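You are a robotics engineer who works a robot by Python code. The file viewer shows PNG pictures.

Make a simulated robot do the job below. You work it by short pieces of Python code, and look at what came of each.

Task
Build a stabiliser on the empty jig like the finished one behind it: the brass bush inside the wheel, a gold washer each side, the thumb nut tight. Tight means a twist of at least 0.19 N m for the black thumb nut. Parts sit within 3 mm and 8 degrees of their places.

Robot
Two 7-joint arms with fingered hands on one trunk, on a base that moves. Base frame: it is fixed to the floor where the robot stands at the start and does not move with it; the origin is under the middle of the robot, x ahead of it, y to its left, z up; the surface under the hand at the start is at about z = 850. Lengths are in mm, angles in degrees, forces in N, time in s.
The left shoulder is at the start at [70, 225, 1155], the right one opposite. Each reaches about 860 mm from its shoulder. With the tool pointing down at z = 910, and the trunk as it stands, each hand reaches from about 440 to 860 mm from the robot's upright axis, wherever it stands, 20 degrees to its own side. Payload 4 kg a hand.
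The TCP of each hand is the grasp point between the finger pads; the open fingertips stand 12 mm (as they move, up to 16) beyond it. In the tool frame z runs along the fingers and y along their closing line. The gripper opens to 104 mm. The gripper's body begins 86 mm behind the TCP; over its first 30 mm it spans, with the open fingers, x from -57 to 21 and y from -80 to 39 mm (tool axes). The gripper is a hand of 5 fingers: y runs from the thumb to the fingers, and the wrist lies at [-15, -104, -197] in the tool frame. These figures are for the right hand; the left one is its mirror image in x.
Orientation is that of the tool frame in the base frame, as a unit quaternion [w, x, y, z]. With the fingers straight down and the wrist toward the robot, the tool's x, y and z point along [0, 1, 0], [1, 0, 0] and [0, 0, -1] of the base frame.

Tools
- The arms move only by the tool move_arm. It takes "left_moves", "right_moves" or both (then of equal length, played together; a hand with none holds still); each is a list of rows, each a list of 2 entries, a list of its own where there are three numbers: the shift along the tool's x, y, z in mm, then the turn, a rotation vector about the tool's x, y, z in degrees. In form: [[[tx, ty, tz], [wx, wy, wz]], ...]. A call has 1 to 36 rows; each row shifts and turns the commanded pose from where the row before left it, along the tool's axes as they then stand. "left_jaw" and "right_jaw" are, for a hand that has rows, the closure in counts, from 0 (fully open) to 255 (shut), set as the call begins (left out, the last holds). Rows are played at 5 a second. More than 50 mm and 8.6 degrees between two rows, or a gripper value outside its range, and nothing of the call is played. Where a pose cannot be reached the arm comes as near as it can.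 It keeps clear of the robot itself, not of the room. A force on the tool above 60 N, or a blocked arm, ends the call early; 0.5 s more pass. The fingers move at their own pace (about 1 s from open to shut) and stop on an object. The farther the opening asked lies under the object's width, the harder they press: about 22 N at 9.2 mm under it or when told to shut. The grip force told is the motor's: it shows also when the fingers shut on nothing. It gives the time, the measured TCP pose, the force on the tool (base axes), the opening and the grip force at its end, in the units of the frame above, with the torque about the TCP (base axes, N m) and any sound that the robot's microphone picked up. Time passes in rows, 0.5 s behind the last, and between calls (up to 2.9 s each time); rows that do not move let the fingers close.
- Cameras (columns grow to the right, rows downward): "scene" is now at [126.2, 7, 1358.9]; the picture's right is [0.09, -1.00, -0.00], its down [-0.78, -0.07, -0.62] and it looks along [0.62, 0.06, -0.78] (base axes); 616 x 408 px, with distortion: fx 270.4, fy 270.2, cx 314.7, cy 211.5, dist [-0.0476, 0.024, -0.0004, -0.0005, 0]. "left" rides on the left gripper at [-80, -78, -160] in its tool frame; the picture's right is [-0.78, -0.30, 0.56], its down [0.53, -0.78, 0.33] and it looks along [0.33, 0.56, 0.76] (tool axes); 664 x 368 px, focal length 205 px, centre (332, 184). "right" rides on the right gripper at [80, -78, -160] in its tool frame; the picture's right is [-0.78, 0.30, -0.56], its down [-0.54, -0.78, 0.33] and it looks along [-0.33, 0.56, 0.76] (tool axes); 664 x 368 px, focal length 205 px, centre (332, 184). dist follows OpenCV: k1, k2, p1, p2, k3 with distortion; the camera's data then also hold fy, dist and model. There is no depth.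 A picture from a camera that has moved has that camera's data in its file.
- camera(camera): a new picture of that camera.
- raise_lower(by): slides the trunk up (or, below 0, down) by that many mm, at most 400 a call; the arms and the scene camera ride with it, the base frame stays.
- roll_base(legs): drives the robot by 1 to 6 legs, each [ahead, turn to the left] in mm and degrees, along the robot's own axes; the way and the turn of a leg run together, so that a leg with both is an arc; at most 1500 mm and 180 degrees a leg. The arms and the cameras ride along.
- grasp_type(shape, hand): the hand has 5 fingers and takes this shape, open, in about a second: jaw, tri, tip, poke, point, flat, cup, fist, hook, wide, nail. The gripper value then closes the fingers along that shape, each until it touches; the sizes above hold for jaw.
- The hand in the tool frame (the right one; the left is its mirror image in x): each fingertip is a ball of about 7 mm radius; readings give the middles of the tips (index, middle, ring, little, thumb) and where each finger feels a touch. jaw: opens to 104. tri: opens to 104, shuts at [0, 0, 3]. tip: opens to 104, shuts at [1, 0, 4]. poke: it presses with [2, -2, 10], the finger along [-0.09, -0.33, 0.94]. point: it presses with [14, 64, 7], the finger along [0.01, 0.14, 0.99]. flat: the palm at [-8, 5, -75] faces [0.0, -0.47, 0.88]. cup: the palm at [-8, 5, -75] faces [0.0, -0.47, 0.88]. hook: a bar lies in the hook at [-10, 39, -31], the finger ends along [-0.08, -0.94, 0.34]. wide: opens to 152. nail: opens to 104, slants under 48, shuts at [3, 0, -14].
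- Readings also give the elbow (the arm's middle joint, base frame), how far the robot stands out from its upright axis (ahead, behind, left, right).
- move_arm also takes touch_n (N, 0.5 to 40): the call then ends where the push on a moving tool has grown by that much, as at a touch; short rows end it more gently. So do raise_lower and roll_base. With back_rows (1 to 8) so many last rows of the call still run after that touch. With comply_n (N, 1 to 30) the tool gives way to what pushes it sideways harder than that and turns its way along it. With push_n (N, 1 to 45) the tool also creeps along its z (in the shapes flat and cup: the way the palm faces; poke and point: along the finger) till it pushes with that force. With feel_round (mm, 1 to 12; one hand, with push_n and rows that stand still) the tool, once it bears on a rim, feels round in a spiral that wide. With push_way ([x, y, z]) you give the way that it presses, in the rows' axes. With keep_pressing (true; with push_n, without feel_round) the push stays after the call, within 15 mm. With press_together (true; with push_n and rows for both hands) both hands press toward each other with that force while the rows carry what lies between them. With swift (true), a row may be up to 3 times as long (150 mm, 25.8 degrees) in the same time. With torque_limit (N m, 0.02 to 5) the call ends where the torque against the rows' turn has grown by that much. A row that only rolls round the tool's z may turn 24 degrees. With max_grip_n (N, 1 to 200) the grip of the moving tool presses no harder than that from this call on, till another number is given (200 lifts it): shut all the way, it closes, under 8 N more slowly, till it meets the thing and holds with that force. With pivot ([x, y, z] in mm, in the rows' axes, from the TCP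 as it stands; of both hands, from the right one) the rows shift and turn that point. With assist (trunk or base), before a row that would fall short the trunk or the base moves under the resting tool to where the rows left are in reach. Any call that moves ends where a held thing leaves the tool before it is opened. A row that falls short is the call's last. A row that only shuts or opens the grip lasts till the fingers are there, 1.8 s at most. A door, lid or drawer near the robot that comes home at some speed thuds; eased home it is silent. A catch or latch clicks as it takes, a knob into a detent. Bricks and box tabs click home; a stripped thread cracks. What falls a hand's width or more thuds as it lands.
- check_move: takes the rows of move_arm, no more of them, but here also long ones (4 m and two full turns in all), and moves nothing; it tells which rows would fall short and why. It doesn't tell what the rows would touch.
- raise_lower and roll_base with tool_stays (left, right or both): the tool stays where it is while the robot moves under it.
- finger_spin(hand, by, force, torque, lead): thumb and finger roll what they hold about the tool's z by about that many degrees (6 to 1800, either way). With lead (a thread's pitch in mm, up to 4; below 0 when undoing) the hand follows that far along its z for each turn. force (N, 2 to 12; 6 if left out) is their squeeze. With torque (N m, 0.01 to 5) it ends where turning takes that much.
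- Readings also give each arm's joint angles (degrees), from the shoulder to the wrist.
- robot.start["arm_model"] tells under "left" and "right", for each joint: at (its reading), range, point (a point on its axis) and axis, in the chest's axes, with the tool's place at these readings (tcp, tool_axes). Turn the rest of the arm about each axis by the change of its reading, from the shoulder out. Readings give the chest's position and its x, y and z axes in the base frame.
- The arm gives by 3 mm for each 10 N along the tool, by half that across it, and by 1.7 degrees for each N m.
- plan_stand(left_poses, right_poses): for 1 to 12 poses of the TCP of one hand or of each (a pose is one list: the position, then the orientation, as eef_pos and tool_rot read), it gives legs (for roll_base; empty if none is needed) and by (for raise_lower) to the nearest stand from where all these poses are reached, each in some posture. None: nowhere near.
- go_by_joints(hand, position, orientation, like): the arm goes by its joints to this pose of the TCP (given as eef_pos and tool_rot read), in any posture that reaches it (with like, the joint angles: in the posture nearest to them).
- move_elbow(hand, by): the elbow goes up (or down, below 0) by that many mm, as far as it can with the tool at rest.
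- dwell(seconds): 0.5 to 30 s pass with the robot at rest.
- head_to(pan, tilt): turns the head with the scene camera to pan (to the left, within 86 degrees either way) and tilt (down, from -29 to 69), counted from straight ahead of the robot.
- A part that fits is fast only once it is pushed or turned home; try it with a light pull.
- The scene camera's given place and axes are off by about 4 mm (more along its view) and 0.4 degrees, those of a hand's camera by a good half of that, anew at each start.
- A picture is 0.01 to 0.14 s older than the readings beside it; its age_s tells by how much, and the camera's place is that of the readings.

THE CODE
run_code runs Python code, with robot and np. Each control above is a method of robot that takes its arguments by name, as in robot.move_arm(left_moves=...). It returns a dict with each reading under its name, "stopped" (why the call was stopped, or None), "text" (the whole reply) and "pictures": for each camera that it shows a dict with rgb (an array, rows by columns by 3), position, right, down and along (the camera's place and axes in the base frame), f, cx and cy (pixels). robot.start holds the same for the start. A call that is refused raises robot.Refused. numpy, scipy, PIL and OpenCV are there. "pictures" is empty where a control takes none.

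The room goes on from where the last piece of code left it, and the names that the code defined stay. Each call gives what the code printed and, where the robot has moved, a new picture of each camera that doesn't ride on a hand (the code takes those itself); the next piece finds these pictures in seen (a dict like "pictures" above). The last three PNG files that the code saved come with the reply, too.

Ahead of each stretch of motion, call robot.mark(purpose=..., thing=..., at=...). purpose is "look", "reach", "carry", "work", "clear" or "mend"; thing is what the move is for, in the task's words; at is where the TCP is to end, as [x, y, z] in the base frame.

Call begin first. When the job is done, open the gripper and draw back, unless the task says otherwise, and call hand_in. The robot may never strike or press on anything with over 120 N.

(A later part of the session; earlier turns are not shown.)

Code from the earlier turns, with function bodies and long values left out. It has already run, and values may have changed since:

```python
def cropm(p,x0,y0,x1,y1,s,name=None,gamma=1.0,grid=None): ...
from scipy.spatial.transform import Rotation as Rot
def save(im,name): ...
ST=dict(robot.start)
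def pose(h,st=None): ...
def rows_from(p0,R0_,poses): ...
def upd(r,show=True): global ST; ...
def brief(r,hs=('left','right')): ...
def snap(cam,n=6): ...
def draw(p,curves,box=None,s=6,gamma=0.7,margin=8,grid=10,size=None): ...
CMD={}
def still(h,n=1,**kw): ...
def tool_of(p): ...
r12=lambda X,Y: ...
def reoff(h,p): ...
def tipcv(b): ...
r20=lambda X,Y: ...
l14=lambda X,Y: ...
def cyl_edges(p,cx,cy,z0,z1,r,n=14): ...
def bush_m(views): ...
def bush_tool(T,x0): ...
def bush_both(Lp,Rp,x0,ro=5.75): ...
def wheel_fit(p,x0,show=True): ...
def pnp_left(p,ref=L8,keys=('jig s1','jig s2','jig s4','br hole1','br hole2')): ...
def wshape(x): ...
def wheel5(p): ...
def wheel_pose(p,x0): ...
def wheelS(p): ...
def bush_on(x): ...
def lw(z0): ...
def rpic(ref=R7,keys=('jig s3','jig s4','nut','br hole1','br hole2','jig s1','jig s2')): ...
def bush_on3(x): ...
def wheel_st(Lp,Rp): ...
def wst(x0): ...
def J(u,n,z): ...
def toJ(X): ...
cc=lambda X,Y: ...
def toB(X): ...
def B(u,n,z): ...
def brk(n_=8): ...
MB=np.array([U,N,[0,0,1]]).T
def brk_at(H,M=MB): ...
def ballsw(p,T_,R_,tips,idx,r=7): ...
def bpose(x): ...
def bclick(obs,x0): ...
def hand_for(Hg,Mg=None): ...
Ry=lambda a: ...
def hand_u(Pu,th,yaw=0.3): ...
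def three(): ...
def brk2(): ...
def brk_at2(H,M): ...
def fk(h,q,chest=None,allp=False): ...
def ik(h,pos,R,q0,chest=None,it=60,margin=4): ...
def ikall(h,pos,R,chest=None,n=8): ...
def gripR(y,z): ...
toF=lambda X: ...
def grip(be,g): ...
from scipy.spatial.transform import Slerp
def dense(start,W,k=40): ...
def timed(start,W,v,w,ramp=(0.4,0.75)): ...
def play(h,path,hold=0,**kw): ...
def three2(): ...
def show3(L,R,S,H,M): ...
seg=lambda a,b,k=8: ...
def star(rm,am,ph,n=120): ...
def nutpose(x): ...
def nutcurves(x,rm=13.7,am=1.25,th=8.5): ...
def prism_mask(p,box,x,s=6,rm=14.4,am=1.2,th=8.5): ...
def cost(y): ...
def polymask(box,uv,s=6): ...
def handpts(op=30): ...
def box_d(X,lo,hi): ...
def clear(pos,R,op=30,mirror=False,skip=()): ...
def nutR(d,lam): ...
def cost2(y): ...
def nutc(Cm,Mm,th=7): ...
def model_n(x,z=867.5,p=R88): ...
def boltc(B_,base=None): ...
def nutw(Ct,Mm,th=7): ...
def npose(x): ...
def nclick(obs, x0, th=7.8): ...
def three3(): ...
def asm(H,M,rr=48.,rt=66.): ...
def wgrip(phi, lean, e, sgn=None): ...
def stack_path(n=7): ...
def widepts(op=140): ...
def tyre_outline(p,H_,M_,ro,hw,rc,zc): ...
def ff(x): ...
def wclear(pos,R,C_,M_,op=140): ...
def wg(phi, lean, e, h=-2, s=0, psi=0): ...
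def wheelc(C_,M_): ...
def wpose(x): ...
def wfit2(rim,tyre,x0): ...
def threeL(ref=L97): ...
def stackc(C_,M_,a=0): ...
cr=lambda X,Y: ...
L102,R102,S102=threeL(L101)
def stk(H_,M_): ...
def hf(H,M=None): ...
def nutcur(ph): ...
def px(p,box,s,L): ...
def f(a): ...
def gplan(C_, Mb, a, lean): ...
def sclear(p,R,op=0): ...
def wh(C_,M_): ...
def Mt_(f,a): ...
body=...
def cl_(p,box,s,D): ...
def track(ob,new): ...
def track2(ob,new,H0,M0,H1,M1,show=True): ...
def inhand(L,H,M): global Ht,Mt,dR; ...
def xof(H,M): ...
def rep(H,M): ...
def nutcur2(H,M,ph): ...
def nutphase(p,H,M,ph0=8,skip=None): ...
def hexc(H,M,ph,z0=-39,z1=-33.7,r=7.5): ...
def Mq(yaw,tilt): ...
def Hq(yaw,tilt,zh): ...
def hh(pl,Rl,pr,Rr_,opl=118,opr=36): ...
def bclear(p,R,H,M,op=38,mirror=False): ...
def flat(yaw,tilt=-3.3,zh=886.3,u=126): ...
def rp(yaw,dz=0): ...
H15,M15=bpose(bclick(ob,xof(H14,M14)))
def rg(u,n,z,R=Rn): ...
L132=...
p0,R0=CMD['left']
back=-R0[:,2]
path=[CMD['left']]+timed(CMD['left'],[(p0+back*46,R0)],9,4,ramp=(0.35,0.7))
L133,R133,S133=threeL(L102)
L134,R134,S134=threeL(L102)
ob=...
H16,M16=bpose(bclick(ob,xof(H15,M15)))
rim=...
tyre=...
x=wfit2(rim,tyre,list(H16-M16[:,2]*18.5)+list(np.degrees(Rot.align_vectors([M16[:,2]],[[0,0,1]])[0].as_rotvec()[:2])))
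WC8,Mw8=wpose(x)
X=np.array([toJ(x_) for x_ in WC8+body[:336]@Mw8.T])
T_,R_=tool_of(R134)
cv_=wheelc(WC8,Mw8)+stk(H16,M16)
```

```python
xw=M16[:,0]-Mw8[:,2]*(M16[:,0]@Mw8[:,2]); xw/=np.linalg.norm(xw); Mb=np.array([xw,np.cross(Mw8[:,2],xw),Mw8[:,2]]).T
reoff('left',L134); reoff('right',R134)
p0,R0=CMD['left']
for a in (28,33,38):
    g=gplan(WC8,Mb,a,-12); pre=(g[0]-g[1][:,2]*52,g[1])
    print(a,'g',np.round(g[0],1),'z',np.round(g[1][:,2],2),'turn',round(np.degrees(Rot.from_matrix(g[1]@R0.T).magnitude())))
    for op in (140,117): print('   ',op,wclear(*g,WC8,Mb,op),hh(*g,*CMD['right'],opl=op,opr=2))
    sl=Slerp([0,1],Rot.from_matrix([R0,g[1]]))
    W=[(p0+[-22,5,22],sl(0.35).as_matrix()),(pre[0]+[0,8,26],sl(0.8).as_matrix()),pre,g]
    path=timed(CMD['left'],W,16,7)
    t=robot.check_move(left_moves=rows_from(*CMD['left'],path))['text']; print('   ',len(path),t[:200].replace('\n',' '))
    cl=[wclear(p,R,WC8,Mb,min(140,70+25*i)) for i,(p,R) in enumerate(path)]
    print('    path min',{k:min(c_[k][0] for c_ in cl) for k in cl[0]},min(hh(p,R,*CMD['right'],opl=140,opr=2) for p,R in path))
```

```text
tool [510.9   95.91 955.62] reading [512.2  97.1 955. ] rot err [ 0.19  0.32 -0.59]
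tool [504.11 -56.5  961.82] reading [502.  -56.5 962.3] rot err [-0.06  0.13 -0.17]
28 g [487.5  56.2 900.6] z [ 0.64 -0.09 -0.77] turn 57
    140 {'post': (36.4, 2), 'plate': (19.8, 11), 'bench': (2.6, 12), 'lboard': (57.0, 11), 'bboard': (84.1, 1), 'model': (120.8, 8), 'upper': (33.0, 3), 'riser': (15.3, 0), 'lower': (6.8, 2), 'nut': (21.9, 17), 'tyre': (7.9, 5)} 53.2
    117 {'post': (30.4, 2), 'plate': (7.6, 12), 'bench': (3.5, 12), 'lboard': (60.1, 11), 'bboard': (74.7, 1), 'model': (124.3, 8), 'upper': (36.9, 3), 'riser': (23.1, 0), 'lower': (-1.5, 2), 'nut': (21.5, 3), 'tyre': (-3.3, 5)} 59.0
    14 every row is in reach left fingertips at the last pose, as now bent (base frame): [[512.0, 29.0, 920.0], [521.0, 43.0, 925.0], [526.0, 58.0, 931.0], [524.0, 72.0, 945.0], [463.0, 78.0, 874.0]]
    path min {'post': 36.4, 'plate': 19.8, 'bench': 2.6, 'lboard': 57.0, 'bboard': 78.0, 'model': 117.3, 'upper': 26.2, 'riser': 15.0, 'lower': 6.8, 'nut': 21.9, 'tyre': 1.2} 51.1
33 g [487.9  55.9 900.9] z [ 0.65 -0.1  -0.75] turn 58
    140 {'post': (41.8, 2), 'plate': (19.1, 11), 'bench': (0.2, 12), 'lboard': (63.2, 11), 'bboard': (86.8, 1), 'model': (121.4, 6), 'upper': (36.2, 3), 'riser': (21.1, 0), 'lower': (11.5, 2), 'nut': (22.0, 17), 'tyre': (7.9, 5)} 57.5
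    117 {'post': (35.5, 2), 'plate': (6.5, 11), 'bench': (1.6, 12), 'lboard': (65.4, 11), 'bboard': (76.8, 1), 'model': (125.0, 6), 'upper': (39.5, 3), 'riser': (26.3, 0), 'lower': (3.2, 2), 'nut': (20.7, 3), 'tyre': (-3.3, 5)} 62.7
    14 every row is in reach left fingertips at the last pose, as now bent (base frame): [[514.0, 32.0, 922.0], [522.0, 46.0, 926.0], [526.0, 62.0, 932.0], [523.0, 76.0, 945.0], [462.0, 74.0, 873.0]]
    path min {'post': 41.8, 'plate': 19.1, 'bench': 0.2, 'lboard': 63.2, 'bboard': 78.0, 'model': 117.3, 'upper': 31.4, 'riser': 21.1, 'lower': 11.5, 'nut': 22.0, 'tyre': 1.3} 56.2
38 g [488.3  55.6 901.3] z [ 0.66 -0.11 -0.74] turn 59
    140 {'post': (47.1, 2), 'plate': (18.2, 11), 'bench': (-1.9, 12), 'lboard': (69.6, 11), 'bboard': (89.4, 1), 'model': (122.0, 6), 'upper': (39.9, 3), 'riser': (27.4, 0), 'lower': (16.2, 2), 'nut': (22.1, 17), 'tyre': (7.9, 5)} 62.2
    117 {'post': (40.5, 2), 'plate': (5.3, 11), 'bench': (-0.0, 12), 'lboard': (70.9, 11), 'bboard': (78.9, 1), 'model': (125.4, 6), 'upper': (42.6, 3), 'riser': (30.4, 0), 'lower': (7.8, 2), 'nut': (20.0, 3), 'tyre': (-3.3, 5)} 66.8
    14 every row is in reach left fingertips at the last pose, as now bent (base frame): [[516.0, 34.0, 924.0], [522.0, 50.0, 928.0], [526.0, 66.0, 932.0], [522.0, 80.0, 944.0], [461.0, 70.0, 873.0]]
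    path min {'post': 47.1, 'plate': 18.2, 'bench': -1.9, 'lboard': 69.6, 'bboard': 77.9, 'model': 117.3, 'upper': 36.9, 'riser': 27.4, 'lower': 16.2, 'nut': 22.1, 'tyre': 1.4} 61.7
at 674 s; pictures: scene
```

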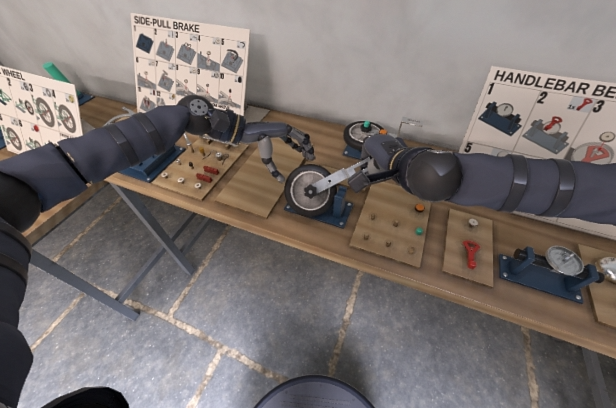

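```python
def gplan2(C_,Mb,a,lean,pitch,ct=(6.3,0.4,-5.0)):
    y=np.array([np.cos(np.radians(a)),np.sin(np.radians(a)),0]); Rw=gripR(y,[0,0,-1.])@Rot.from_euler('x',pitch,degrees=True).as_matrix()@Rot.from_euler('y',lean,degrees=True).as_matrix()
    R=Mb@Rw; return C_-R@np.array(ct),R
for pt in (4,-4):
    g=gplan2(WC8,Mb,30,-12,pt); print(pt,wclear(*g,WC8,Mb,138),[np.round((g[0]+g[1]@np.array(t)-WC8)@Mb,1).tolist() for t in ([-6,67,-2],[11,64,1],[28,61,-1],[-2,-65,-1])])
g=gplan2(WC8,Mb,30,-12,4); pre=(g[0]+Mb[:,2]*40,g[1])
sl=Slerp([0,1],Rot.from_matrix([R0,g[1]]))
W=[(p0+[-16,2,26],sl(0.3).as_matrix()),(pre[0]+Mb[:,2]*22+[0,4,8],sl(0.85).as_matrix()),pre]
path=timed(CMD['left'],W,14,7)
cl=[wclear(p,R,WC8,Mb,min(138,70+20*i)) for i,(p,R) in enumerate(path)]; mn={k:min(c_[k][0] for c_ in cl) for k in cl[0]}
print(mn,[c_['tyre'][0] for c_ in cl],min(hh(p,R,*CMD['right'],opl=140,opr=2) for p,R in path))
print(wclear(*CMD['left'],WC8,Mb,70))
```

```text
4 {'post': (38.0, 2), 'plate': (22.6, 11), 'bench': (5.6, 12), 'lboard': (61.7, 11), 'bboard': (79.5, 1), 'model': (118.2, 8), 'upper': (34.6, 3), 'riser': (19.9, 2), 'lower': (7.0, 2), 'nut': (21.4, 17), 'tyre': (6.4, 10)} [[63.8, 22.2, -5.0], [52.9, 34.4, -11.3], [41.6, 47.6, -12.6], [-52.2, -40.4, 2.4]]
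-4 {'post': (38.3, 2), 'plate': (14.3, 11), 'bench': (-2.0, 12), 'lboard': (57.9, 11), 'bboard': (89.1, 1), 'model': (125.1, 6), 'upper': (35.4, 3), 'riser': (16.8, 0), 'lower': (8.5, 0), 'nut': (22.3, 17), 'tyre': (6.9, 5)} [[63.9, 22.3, 4.3], [53.7, 34.9, -2.4], [42.7, 48.2, -4.2], [-51.9, -40.3, -6.7]]
{'post': 46.2, 'plate': 58.6, 'bench': 33.3, 'lboard': 77.7, 'bboard': 78.8, 'model': 118.1, 'upper': 21.0, 'riser': 16.2, 'lower': 18.8, 'nut': 31.3, 'tyre': 2.3} [2.3, 18.7, 37.4, 48.6, 48.0, 44.2, 42.1, 42.1, 44.1, 34.5, 27.6, 24.1] 47.4
{'post': (71.7, 1), 'plate': (68.9, 12), 'bench': (73.9, 12), 'lboard': (74.5, 12), 'bboard': (73.3, 8), 'model': (118.7, 7), 'upper': (86.6, 0), 'riser': (59.0, 1), 'lower': (35.1, 11), 'nut': (30.8, 11), 'tyre': (0.0, 0)}
at 674 s; pictures: none, as the robot has not moved
```

```python
g=gplan2(WC8,Mb,30,-12,2); pre=(g[0]+Mb[:,2]*40,g[1])
sl=Slerp([0,1],Rot.from_matrix([R0,g[1]]))
W=[(p0+[-10,6,26],sl(0.25).as_matrix()),(pre[0]+Mb[:,2]*22+[0,4,8],sl(0.85).as_matrix()),pre]
path=timed(CMD['left'],W,14,7,ramp=(0.5,0.8))
cl=[wclear(p,R,WC8,Mb,min(138,70+12*i)) for i,(p,R) in enumerate(path)]; mn={k:min(c_[k][0] for c_ in cl) for k in cl[0]}
print(mn,[c_['tyre'][0] for c_ in cl])
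assert min(v for k,v in mn.items() if k!='tyre')>10 and mn['tyre']>1
robot.mark(purpose='mend',thing='tipped stabiliser stack (tyre)',at=list(map(float,g[0])))
r=play('left',path)
L135,R135,S135=threeL(L102)
print(ST['right_force'],ST['right_fingertips'],pose('right')[0],ST['right_grip_force'],ST.get('right_touch'))
print(tool_of(L135)[0],pre[0])
save(draw(R135,cv_,box=(90,90,380,290),s=4),'b.png')
save(draw(L135,cv_,box=(240,60,480,320),s=4),'a.png')
```

```text
{'post': 47.4, 'plate': 56.1, 'bench': 31.3, 'lboard': 78.7, 'bboard': 80.8, 'model': 121.1, 'upper': 20.8, 'riser': 16.3, 'lower': 20.9, 'nut': 32.6, 'tyre': 4.1} [4.1, 18.3, 33.5, 34.1, 36.2, 39.8, 42.9, 43.4, 45.9, 38.0, 30.7, 26.3]
stopped: None
t: 677.0 | left joints allow a turn about the tool's z of: [80.0, -100.0]
left pos [456.6  51.9 929. ] rot [  5.43 -38.35 -29.99] F [-0.2, 0.9, -0.7] T [0.0, 0.03, 0.0] w 68.1 gf 0.1 wide
   tips [[-6.7, 40.9, 3.5], [10.3, 42.2, 3.9], [28.5, 42.1, 0.9], [41.6, 41.1, -11.9], [0.6, -42.2, 3.3]] q [61.4, 43.6, -88.2, 127.4, -9.6, -62.6, 68.1]
   meas-cmd [-2.3  -0.75  0.65]
jig s4 0.95 [-0.2 -0.4  0. ]; 
pnp n 1 [0.13, 0.29, 0.06, 0.01, -0.01, 0.0] rms px 0.04

jig s4 0.9 [ 0.6 -0.6  0. ]; 
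pnp n 1 [-0.11, 0.35, -0.28, 0.01, 0.01, 0.01] rms px 0.05
jig s4 0.98 [-0.6 -0.4  0. ]; jig s3 0.99 [-0.2 -0.2  0. ]; 
pnp n 2 [0.09, 0.1, 0.05, 0.01, -0.01, 0.01] rms px 0.06
[1.0, 1.0, 0.4] [[1.7, 0.3, 3.1], [-9.6, -3.2, -46.9], [-25.2, -7.1, -54.6], [-37.4, -8.3, -61.9], [-0.7, -10.3, 4.5]] [501.9 -56.9 962. ] 8.7 [None, None, None, None, [-0.1, -14.8, -35.2]]
[456.91  52.11 928.57] [458.9   52.65 928.35]
at 677 s; pictures: scene, b.png, a.png
```

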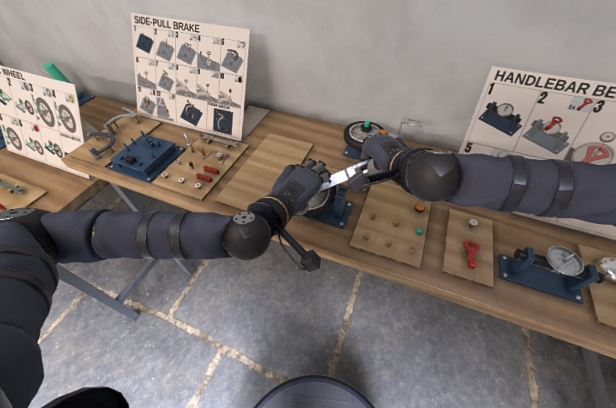

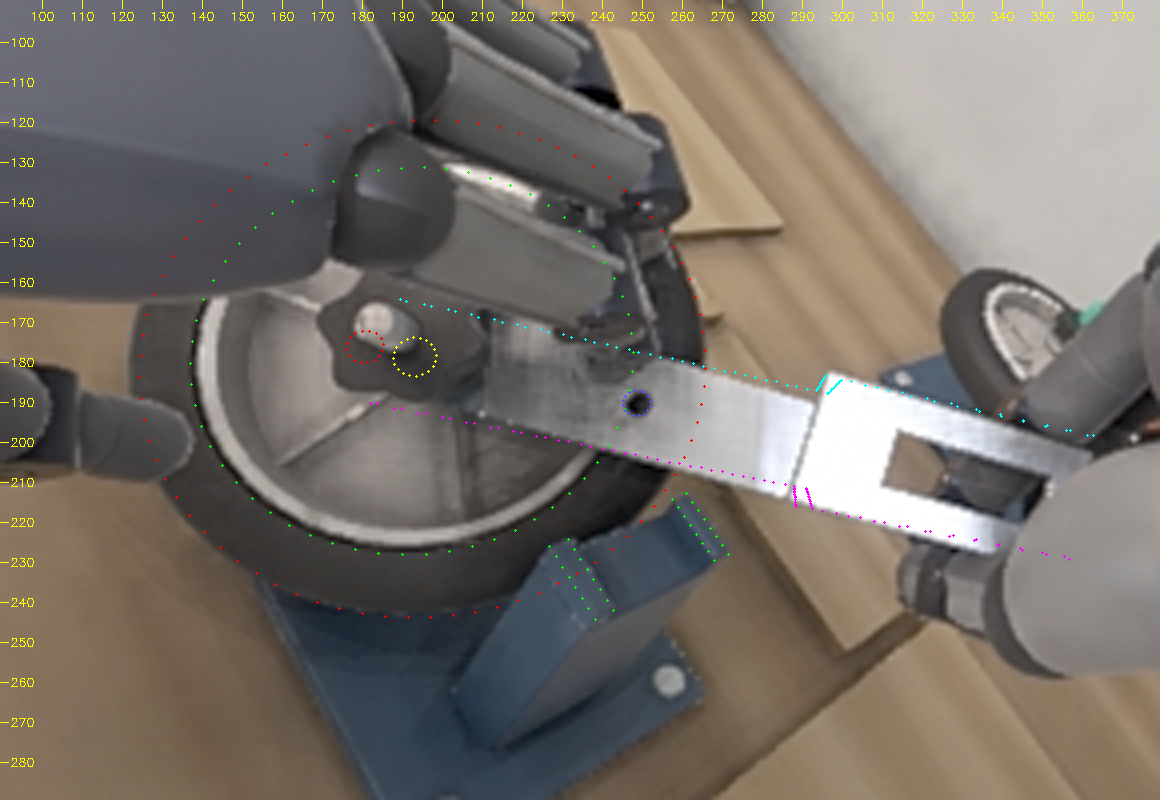

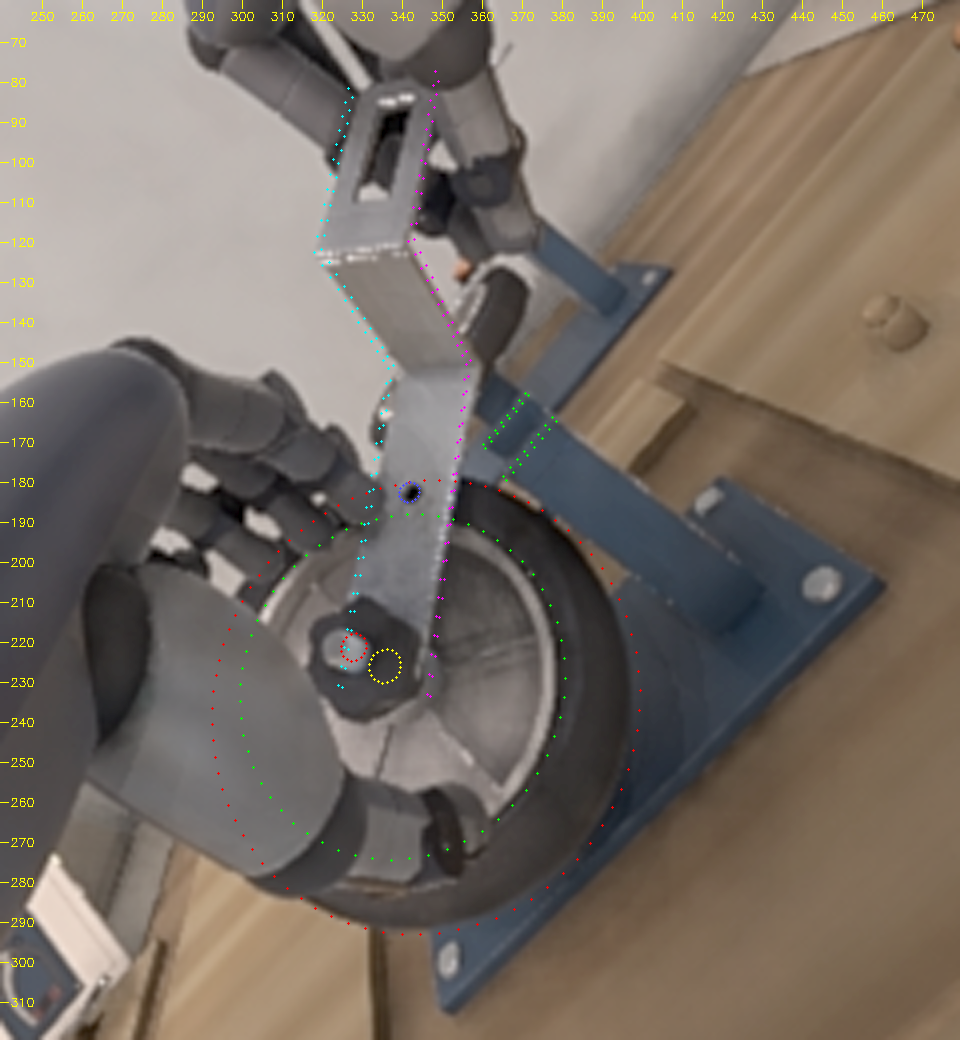

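```python
ob=cl_(L135,(240,60),4,dict(tip=(342,648),h2=(411,492),tp=(315,247),tm=(410,240)))\
  +cl_(R135,(90,90),4,dict(tip=(372,320),h2=(638,403),tp=(830,371),tm=(790,500),ep=(1092,452)))
H17,M17=bpose(bclick(ob,xof(H16,M16))); rep(H17,M17)
rim=px(R135,(90,90),4,[(210,330),(215,410),(265,490),(340,530),(410,538),(500,518),(570,475),(440,175),(500,193)])+px(L135,(240,60),4,[(470,535),(520,580),(548,660),(540,750),(505,815),(330,545),(280,595)])
tyre=px(R135,(90,90),4,[(128,350),(180,510),(260,580),(400,612),(500,595),(700,330),(690,260)])+px(L135,(240,60),4,[(480,485),(560,535),(615,620),(628,720),(600,820),(540,885),(440,928),(360,925),(290,893)])
x=wfit2(rim,tyre,x); WC9,Mw9=wpose(x); print('wheel',WC9,toJ(WC9),'axis J',MB.T@Mw9[:,2],'H in wheel',(H17-WC9)@Mw9)
xw=M17[:,0]-Mw9[:,2]*(M17[:,0]@Mw9[:,2]); xw/=np.linalg.norm(xw); Mb=np.array([xw,np.cross(Mw9[:,2],xw),Mw9[:,2]]).T
reoff('left',L135)
for a in (30,33,36):
    g=gplan2(WC9,Mb,a,-12,1.5,ct=(6.3,0.4,-6.5)); print(a,g[0],wclear(*g,WC9,Mb,138),wclear(*g,WC9,Mb,117))
cv_=wheelc(WC9,Mw9)+stk(H17,M17)
save(draw(R135,cv_,box=(90,90,380,290),s=4),'b.png')
save(draw(L135,cv_,box=(240,60,480,320),s=4),'a.png')
```

```text
click fit [476.06, 61.33, 921.02, 46.4, -2.26, 41.45] [-1.7 -0.6 -0.3  0.2 -0.6  1.  -1.7  0.4  0.2  0.9 -0.1  0.2 -0.1  0.5  0.1  0.5  0.2 -0. ]
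H [ 11.12 -14.17 921.02] rot [46.4  -2.26 41.45] head [  2.02  12.06 893.62] bar [ 70.65  33.25 942.4 ]
[488.87  62.93 906.1    2.95 -43.88] [-1.5 -0.2 -1.  -0.1  0.9  0.3 -2.4 -0.1  1.   1.   0.8 -0.2  0.5  0.5  0.2 -0.3 -0.7 -1.   0.1  0.2 -0.2 -0.5  0.1 -0.6 -2.   0.5  0.  -0.2  1.5  3.3  0.4
 -0. ]
wheel [488.87  62.93 906.1 ] [  6.04  -2.3  906.1 ] axis J [ 0.24 -0.65  0.72] H in wheel [ 1.13 -0.66 19.68]
tool [456.91  52.11 928.57] reading [456.6  51.9 929. ] rot err [ 0.52  0.27 -0.6 ]
30 [489.28  57.17 899.12] {'post': (35.1, 2), 'plate': (19.0, 11), 'bench': (4.6, 12), 'lboard': (53.8, 11), 'bboard': (78.2, 1), 'model': (116.2, 8), 'upper': (35.0, 3), 'riser': (19.0, 0), 'lower': (6.6, 2), 'nut': (20.3, 17), 'tyre': (6.6, 10)} {'post': (30.2, 2), 'plate': (8.0, 12), 'bench': (4.7, 12), 'lboard': (57.0, 11), 'bboard': (69.7, 6), 'model': (120.1, 8), 'upper': (38.0, 3), 'riser': (23.9, 2), 'lower': (0.2, 2), 'nut': (20.3, 17), 'tyre': (-4.1, 10)}
33 [489.52  56.94 899.34] {'post': (38.4, 2), 'plate': (18.7, 11), 'bench': (3.2, 12), 'lboard': (57.4, 11), 'bboard': (79.6, 1), 'model': (116.6, 8), 'upper': (36.9, 3), 'riser': (22.3, 0), 'lower': (9.7, 2), 'nut': (20.4, 17), 'tyre': (6.6, 10)} {'post': (33.3, 2), 'plate': (7.7, 11), 'bench': (3.6, 12), 'lboard': (60.2, 11), 'bboard': (70.8, 6), 'model': (120.5, 8), 'upper': (39.7, 3), 'riser': (26.1, 2), 'lower': (3.1, 2), 'nut': (20.4, 17), 'tyre': (-4.1, 10)}
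36 [489.76  56.73 899.56] {'post': (41.7, 2), 'plate': (18.4, 11), 'bench': (1.9, 12), 'lboard': (61.1, 11), 'bboard': (81.0, 1), 'model': (117.2, 8), 'upper': (39.1, 3), 'riser': (25.8, 0), 'lower': (12.7, 2), 'nut': (20.5, 17), 'tyre': (6.6, 10)} {'post': (36.3, 2), 'plate': (7.1, 11), 'bench': (2.5, 12), 'lboard': (63.5, 11), 'bboard': (71.8, 6), 'model': (121.0, 8), 'upper': (41.5, 3), 'riser': (28.4, 2), 'lower': (5.9, 2), 'nut': (20.5, 17), 'tyre': (-4.1, 10)}
at 677 s; pictures: b.png, a.png
```

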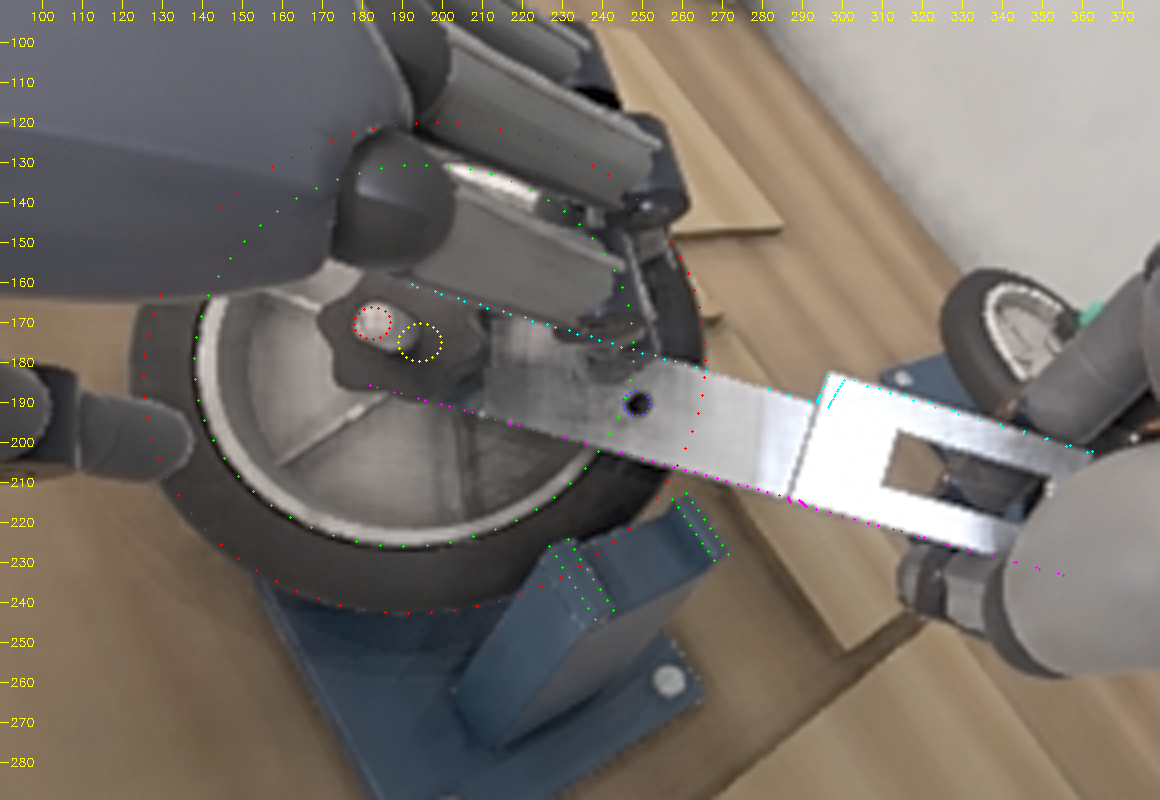

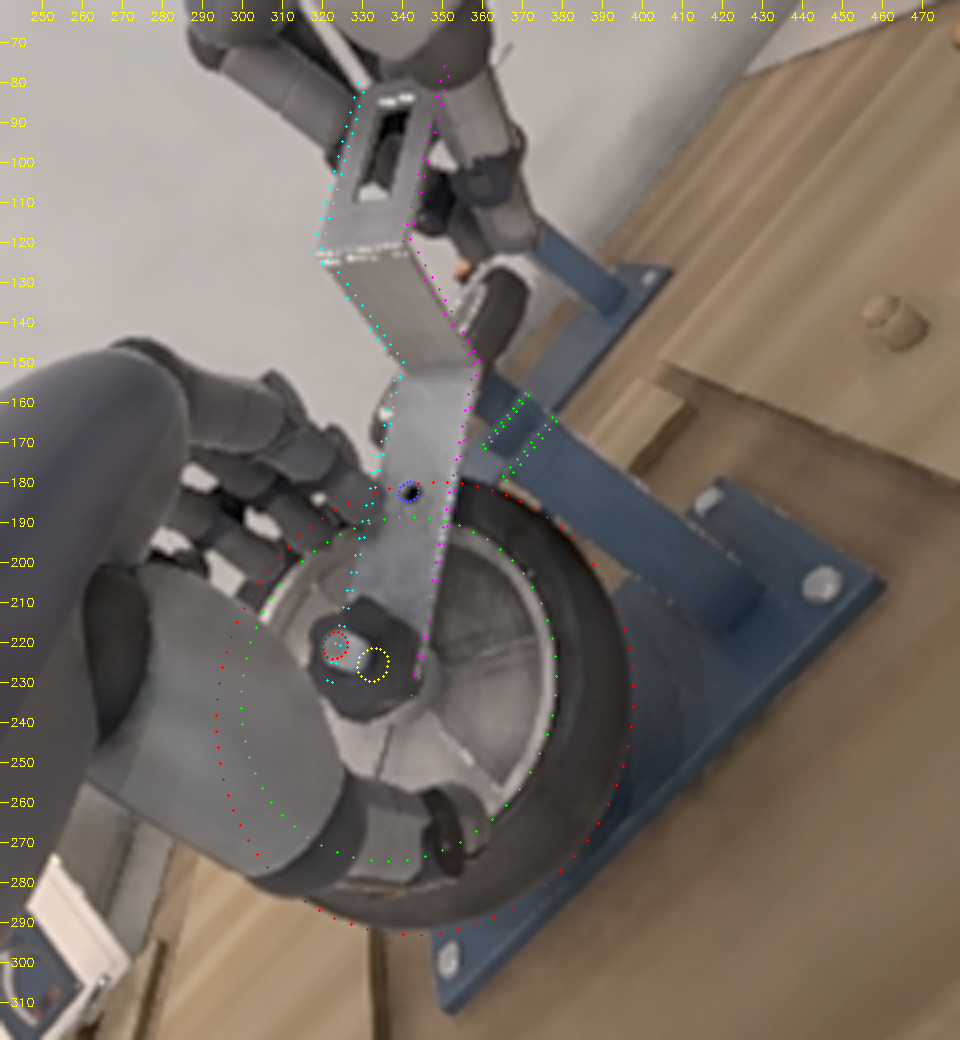

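```python
print('nut phase',end=' '); nutphase(R134,H16,M16); nutphase(L135,H17,M17)
g=gplan2(WC9,Mb,32,-12,1.5,ct=(6.3,0.4,-6.5))
path=[CMD['left']]*2+timed(CMD['left'],[g],8,4,ramp=(0.5,0.8))
cl=[wclear(p,R,WC9,Mb,139) for p,R in path]; mn={k:min(c_[k][0] for c_ in cl) for k in cl[0]}; print(mn)
assert min(mn.values())>2.5
r=play('left',path,left_jaw=20,max_grip_n=30,touch_n=4)
if not r['stopped']:
    r=still('left',4,left_jaw=255,max_grip_n=30)
L136,R136,S136=threeL(L102)
print(ST['right_force'],ST['right_fingertips'],pose('right')[0])
print(tool_of(L136)[0],g[0])
save(draw(R136,cv_,box=(90,90,380,290),s=4),'b.png')
save(draw(L136,cv_,box=(240,40,480,310),s=4),'a.png')
```

```text
nut phase [ 0.32 -0.16  5.52 14.47] rms 0.179 1844
[ 0.14 -0.53  6.16 13.93] rms 0.284 1504
{'post': 37.6, 'plate': 19.3, 'bench': 3.6, 'lboard': 56.0, 'bboard': 79.6, 'model': 116.3, 'upper': 20.0, 'riser': 17.0, 'lower': 9.0, 'nut': 20.4, 'tyre': 7.1}
stopped: None
t: 680.3 | left joints allow a turn about the tool's z of: [310.0, -120.0]
left pos [489.5  57.7 900.3] rot [  3.76 -37.03 -32.51] F [-1.2, -0.3, -1.2] T [0.0, -0.02, 0.01] w 140.1 gf 0.0 wide
   tips [[-6.3, 76.2, -9.5], [11.2, 77.2, -7.8], [27.7, 77.2, -12.4], [43.9, 73.4, -32.2], [0.8, -77.0, -10.5]] q [60.6, 44.1, -87.9, 118.7, -9.1, -50.6, 68.7]
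   meas-cmd [0.06 0.68 1.03]
stopped: None
t: 682.8 | left joints allow a turn about the tool's z of: [310.0, -120.0]
left pos [489.   55.7 901.2] rot [  3.6  -37.23 -32.97] F [1.0, -3.8, 1.5] T [0.08, -0.01, 0.01] w 116.5 gf 21.7 wide
   tips [[-7.2, 62.4, -2.0], [13.4, 64.1, 0.0], [27.7, 62.9, -2.0], [43.8, 57.8, -20.0], [-2.1, -61.1, 0.1]] q [60.7, 44.2, -87.9, 118.8, -8.7, -50.0, 68.5]
    left_mean force: [-2.31, 0.62, 1.33]
    left_touch: [[-7.0, 58.7, -13.8], [12.4, 62.3, 1.0], [27.3, 59.4, -2.0], -, [-2.2, -57.3, -13.6]]
jig s4 0.95 [-0.6  0.2  0. ]; 
pnp n 1 [0.42, -0.15, 0.12, -0.01, -0.02, -0.0] rms px 0.04


no pnp L
jig s4 0.98 [0.  0.4 0. ]; jig s3 0.99 [0.2 0.6 0. ]; 
pnp n 2 [-0.02, -0.15, -0.01, -0.02, 0.0, -0.02] rms px 0.04
[1.3, 3.9, -0.7] [[2.7, 1.3, 2.9], [-8.7, -3.6, -51.6], [-25.8, -7.2, -59.6], [-36.6, -7.8, -66.3], [-0.8, -10.5, 4.4]] [502.5 -56.7 961. ]
[483.61  42.59 902.71] [489.44  57.02 899.27]
at 696 s; pictures: scene, b.png, a.png
```

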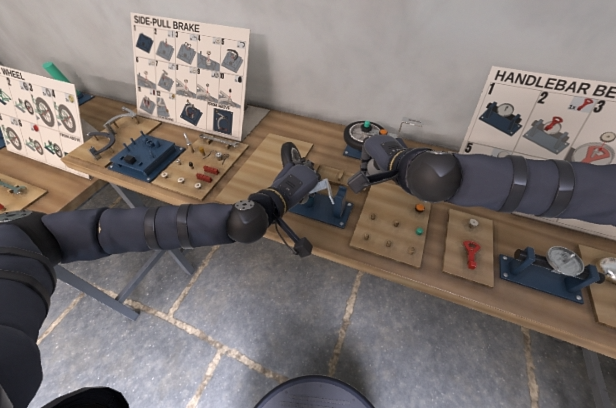

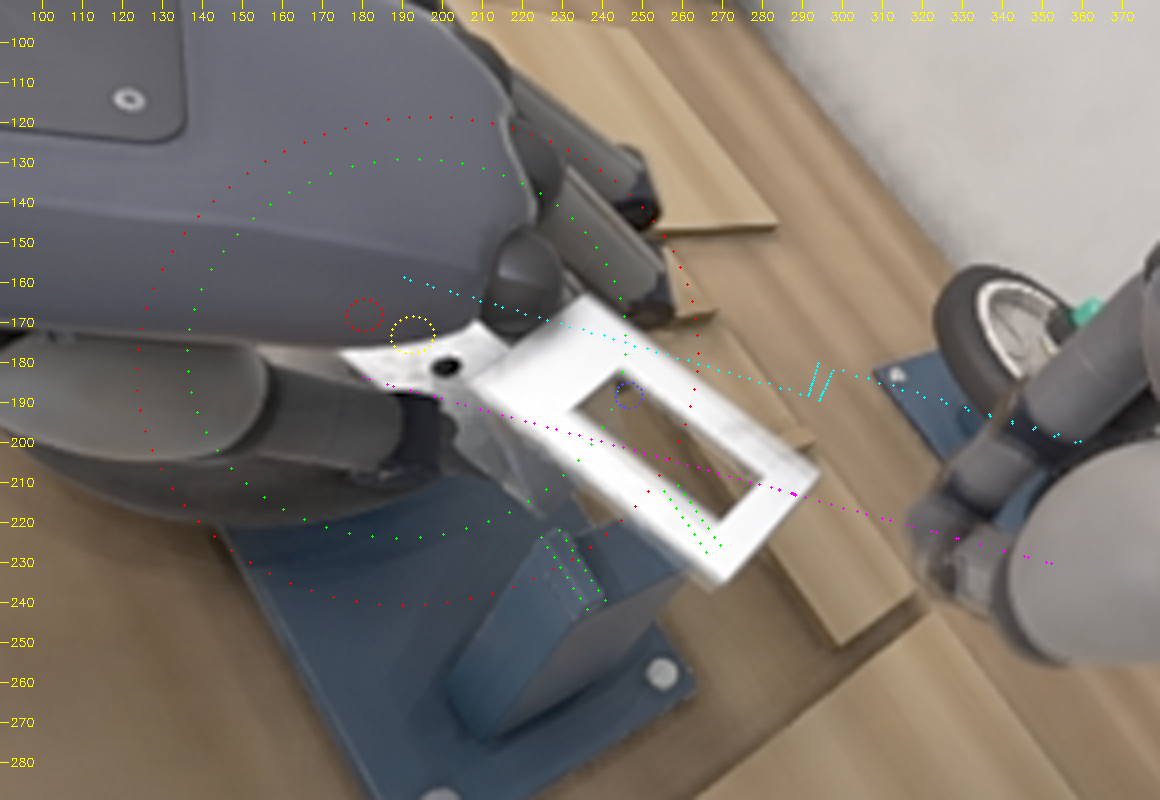

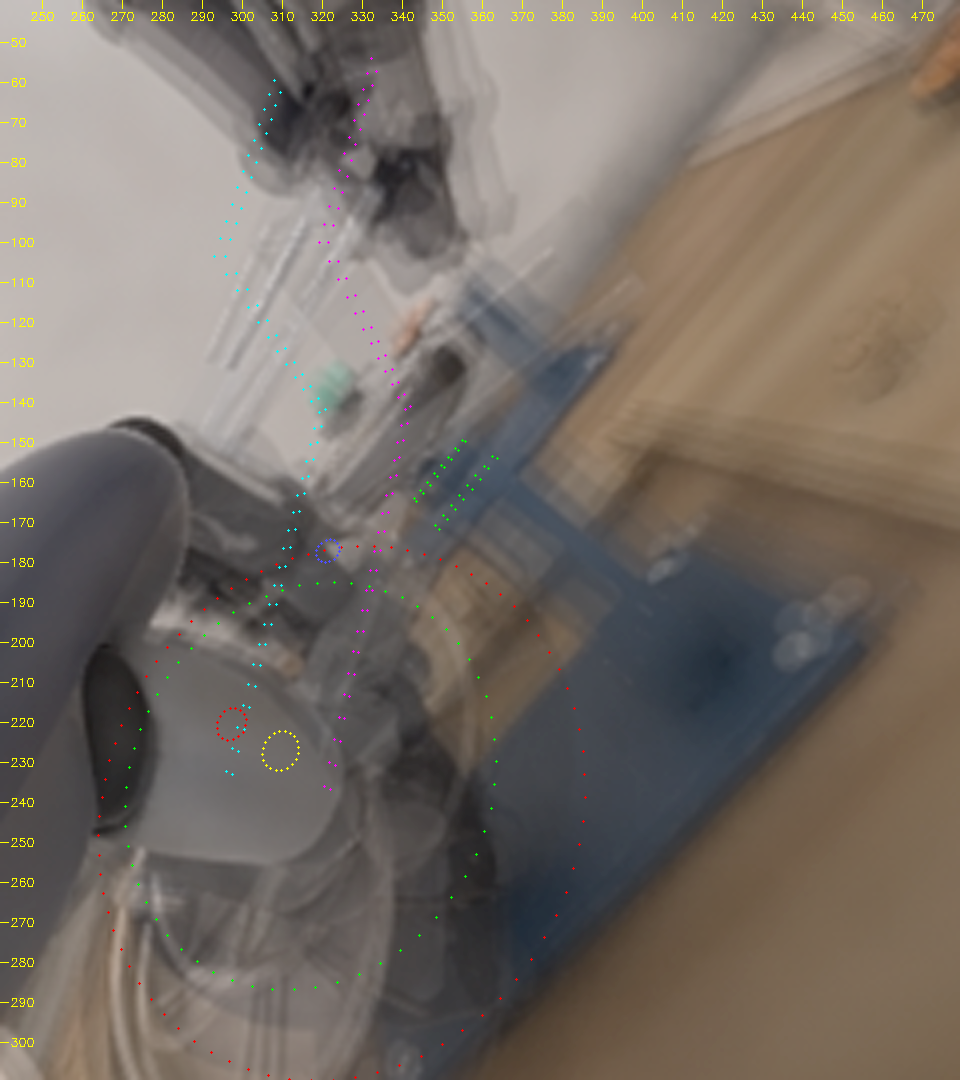

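```python
L137,R137,S137=threeL(L102)
save(cropm(R137,0,0,664,368,2,None,0.7,50),'b.png')
save(cropm(L137,0,0,664,368,2,None,0.7,50),'a.png')
save(cropm(S137,200,110,400,260,6,None,0.65,10),'c.png')
```

```text
jig s4 0.97 [-0.6 -0.2  0. ]; 
pnp n 1 [0.42, 0.14, 0.14, 0.01, -0.02, 0.0] rms px 0.04

jig s4 0.96 [ 2.4 -0.8  0. ]; 
pnp n 1 [-0.77, -0.01, -1.16, 0.01, 0.03, -0.01] rms px 0.07
jig s4 0.99 [-0.4 -0.2  0. ]; jig s3 0.99 [ 0.  -0.2  0. ]; 
pnp n 2 [0.05, 0.06, 0.02, 0.01, -0.01, 0.01] rms px 0.05
at 711 s; pictures: b.png, a.png, c.png
```

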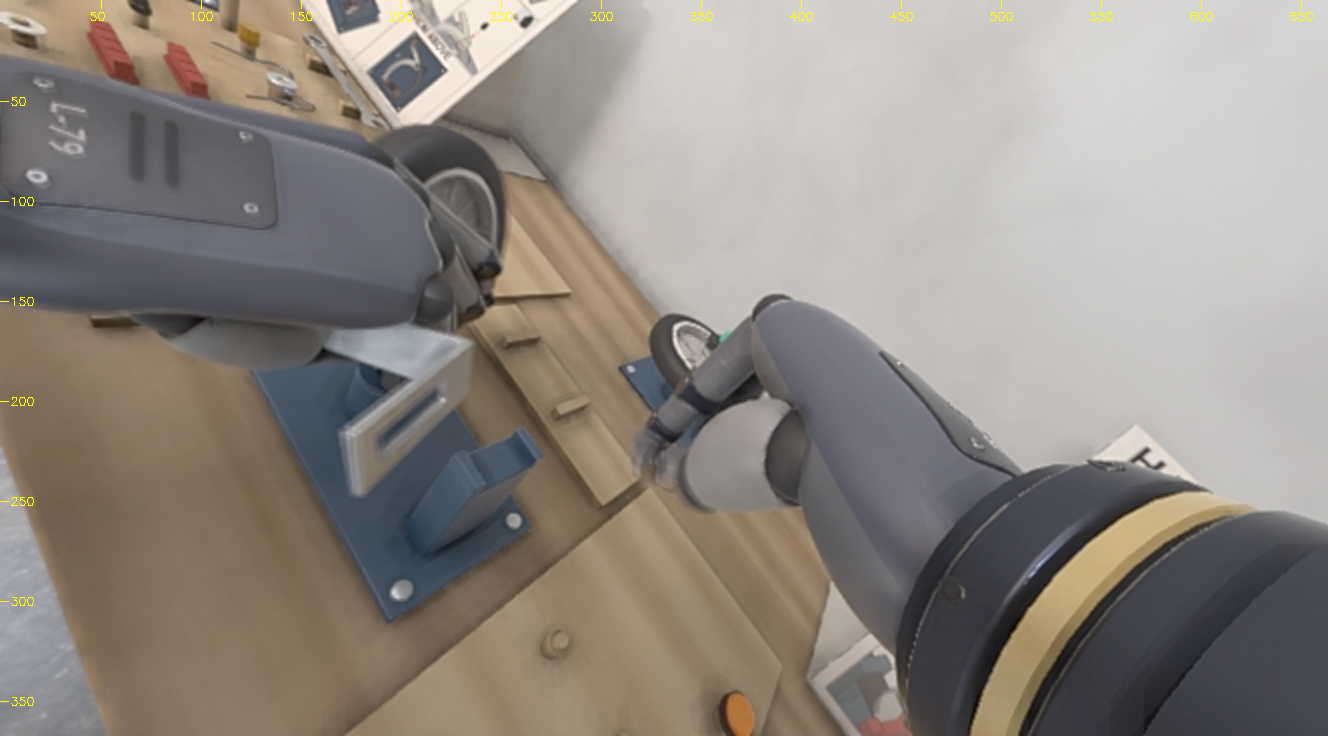

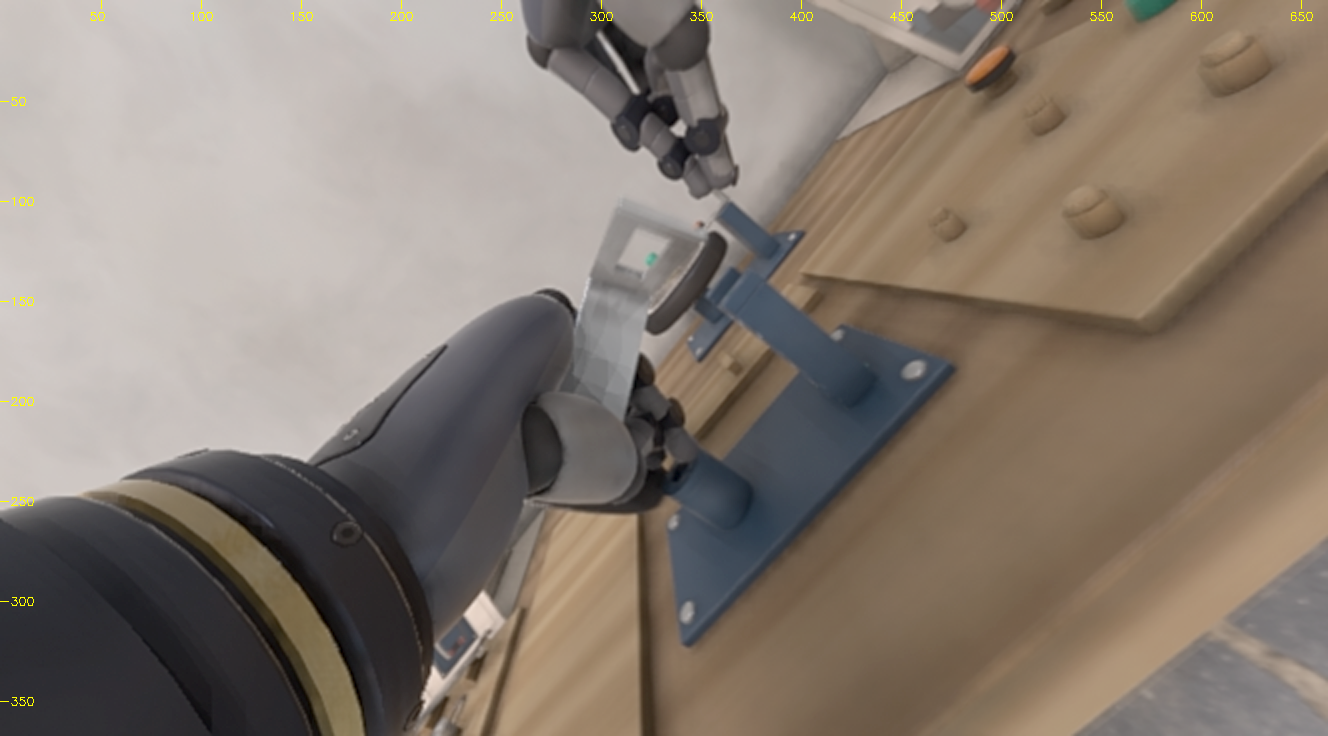

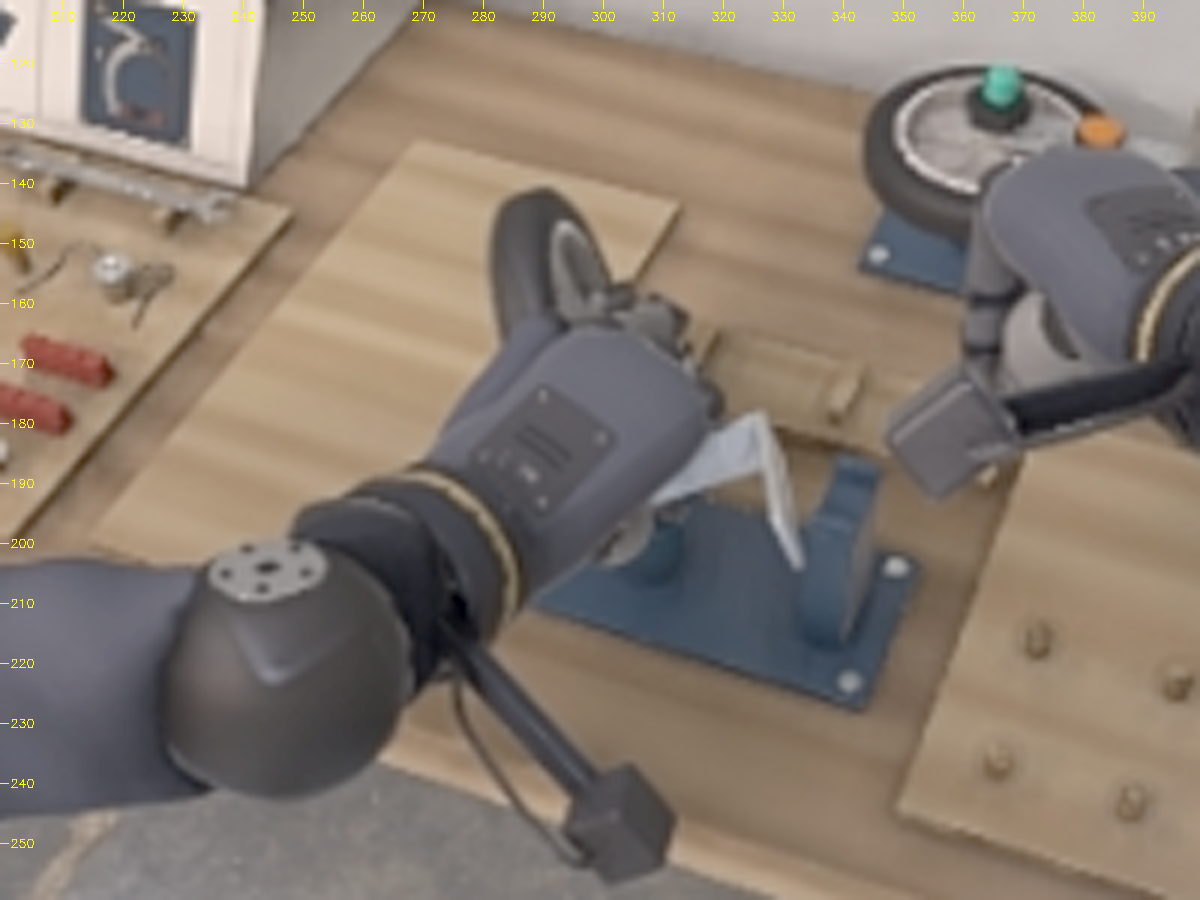

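```python
r=upd(robot.dwell(seconds=0.5)); brief(r)
L138,R138,S138=[snap(c_,1) for c_ in ('left','right','scene')]
L138['dv']=L137['dv']; R138['dv']=R137['dv']; S138['dv']=S137['dv']
save(cropm(R138,120,50,290,260,6,None,0.6,10),'b.png')
save(cropm(L138,250,80,400,280,6,None,0.6,10),'a.png')
save(cropm(S138,265,130,350,215,13,None,0.6,5),'c.png')
```

```text
t: 715.4
left pos [494.1  57.4 901.7] rot [  3.68 -37.46 -32.69] F [2.4, 4.6, 4.4] T [0.03, 0.09, -0.25] w 0.0 gf 18.2 wide
   tips [[-6.0, -6.7, -1.2], [10.7, -1.7, -0.8], [26.8, 30.2, 0.1], [39.4, 26.7, -12.8], [0.4, 15.2, -7.8]] q [60.5, 44.2, -87.5, 118.3, -9.1, -49.7, 68.7]
    left_mean force: [4.58, 1.86, 1.92]
right pos [502.9 -56.6 961.3] rot [  5.32 -21.37  18.5 ] F [-1.0, -2.7, 1.1] T [-0.04, -0.05, 0.04] w 0.1 gf 8.5 tip
   tips [[4.0, -7.1, 0.7], [-8.1, -0.2, -59.3], [-25.1, -4.3, -65.2], [-38.4, -5.6, -70.6], [-6.3, 6.2, -1.0]] q [87.4, 41.0, -98.6, 118.0, -155.2, 58.3, -98.2]
    right_mean force: [0.19, 0.05, 0.05]
at 718 s; pictures: scene, b.png, a.png, c.png
```

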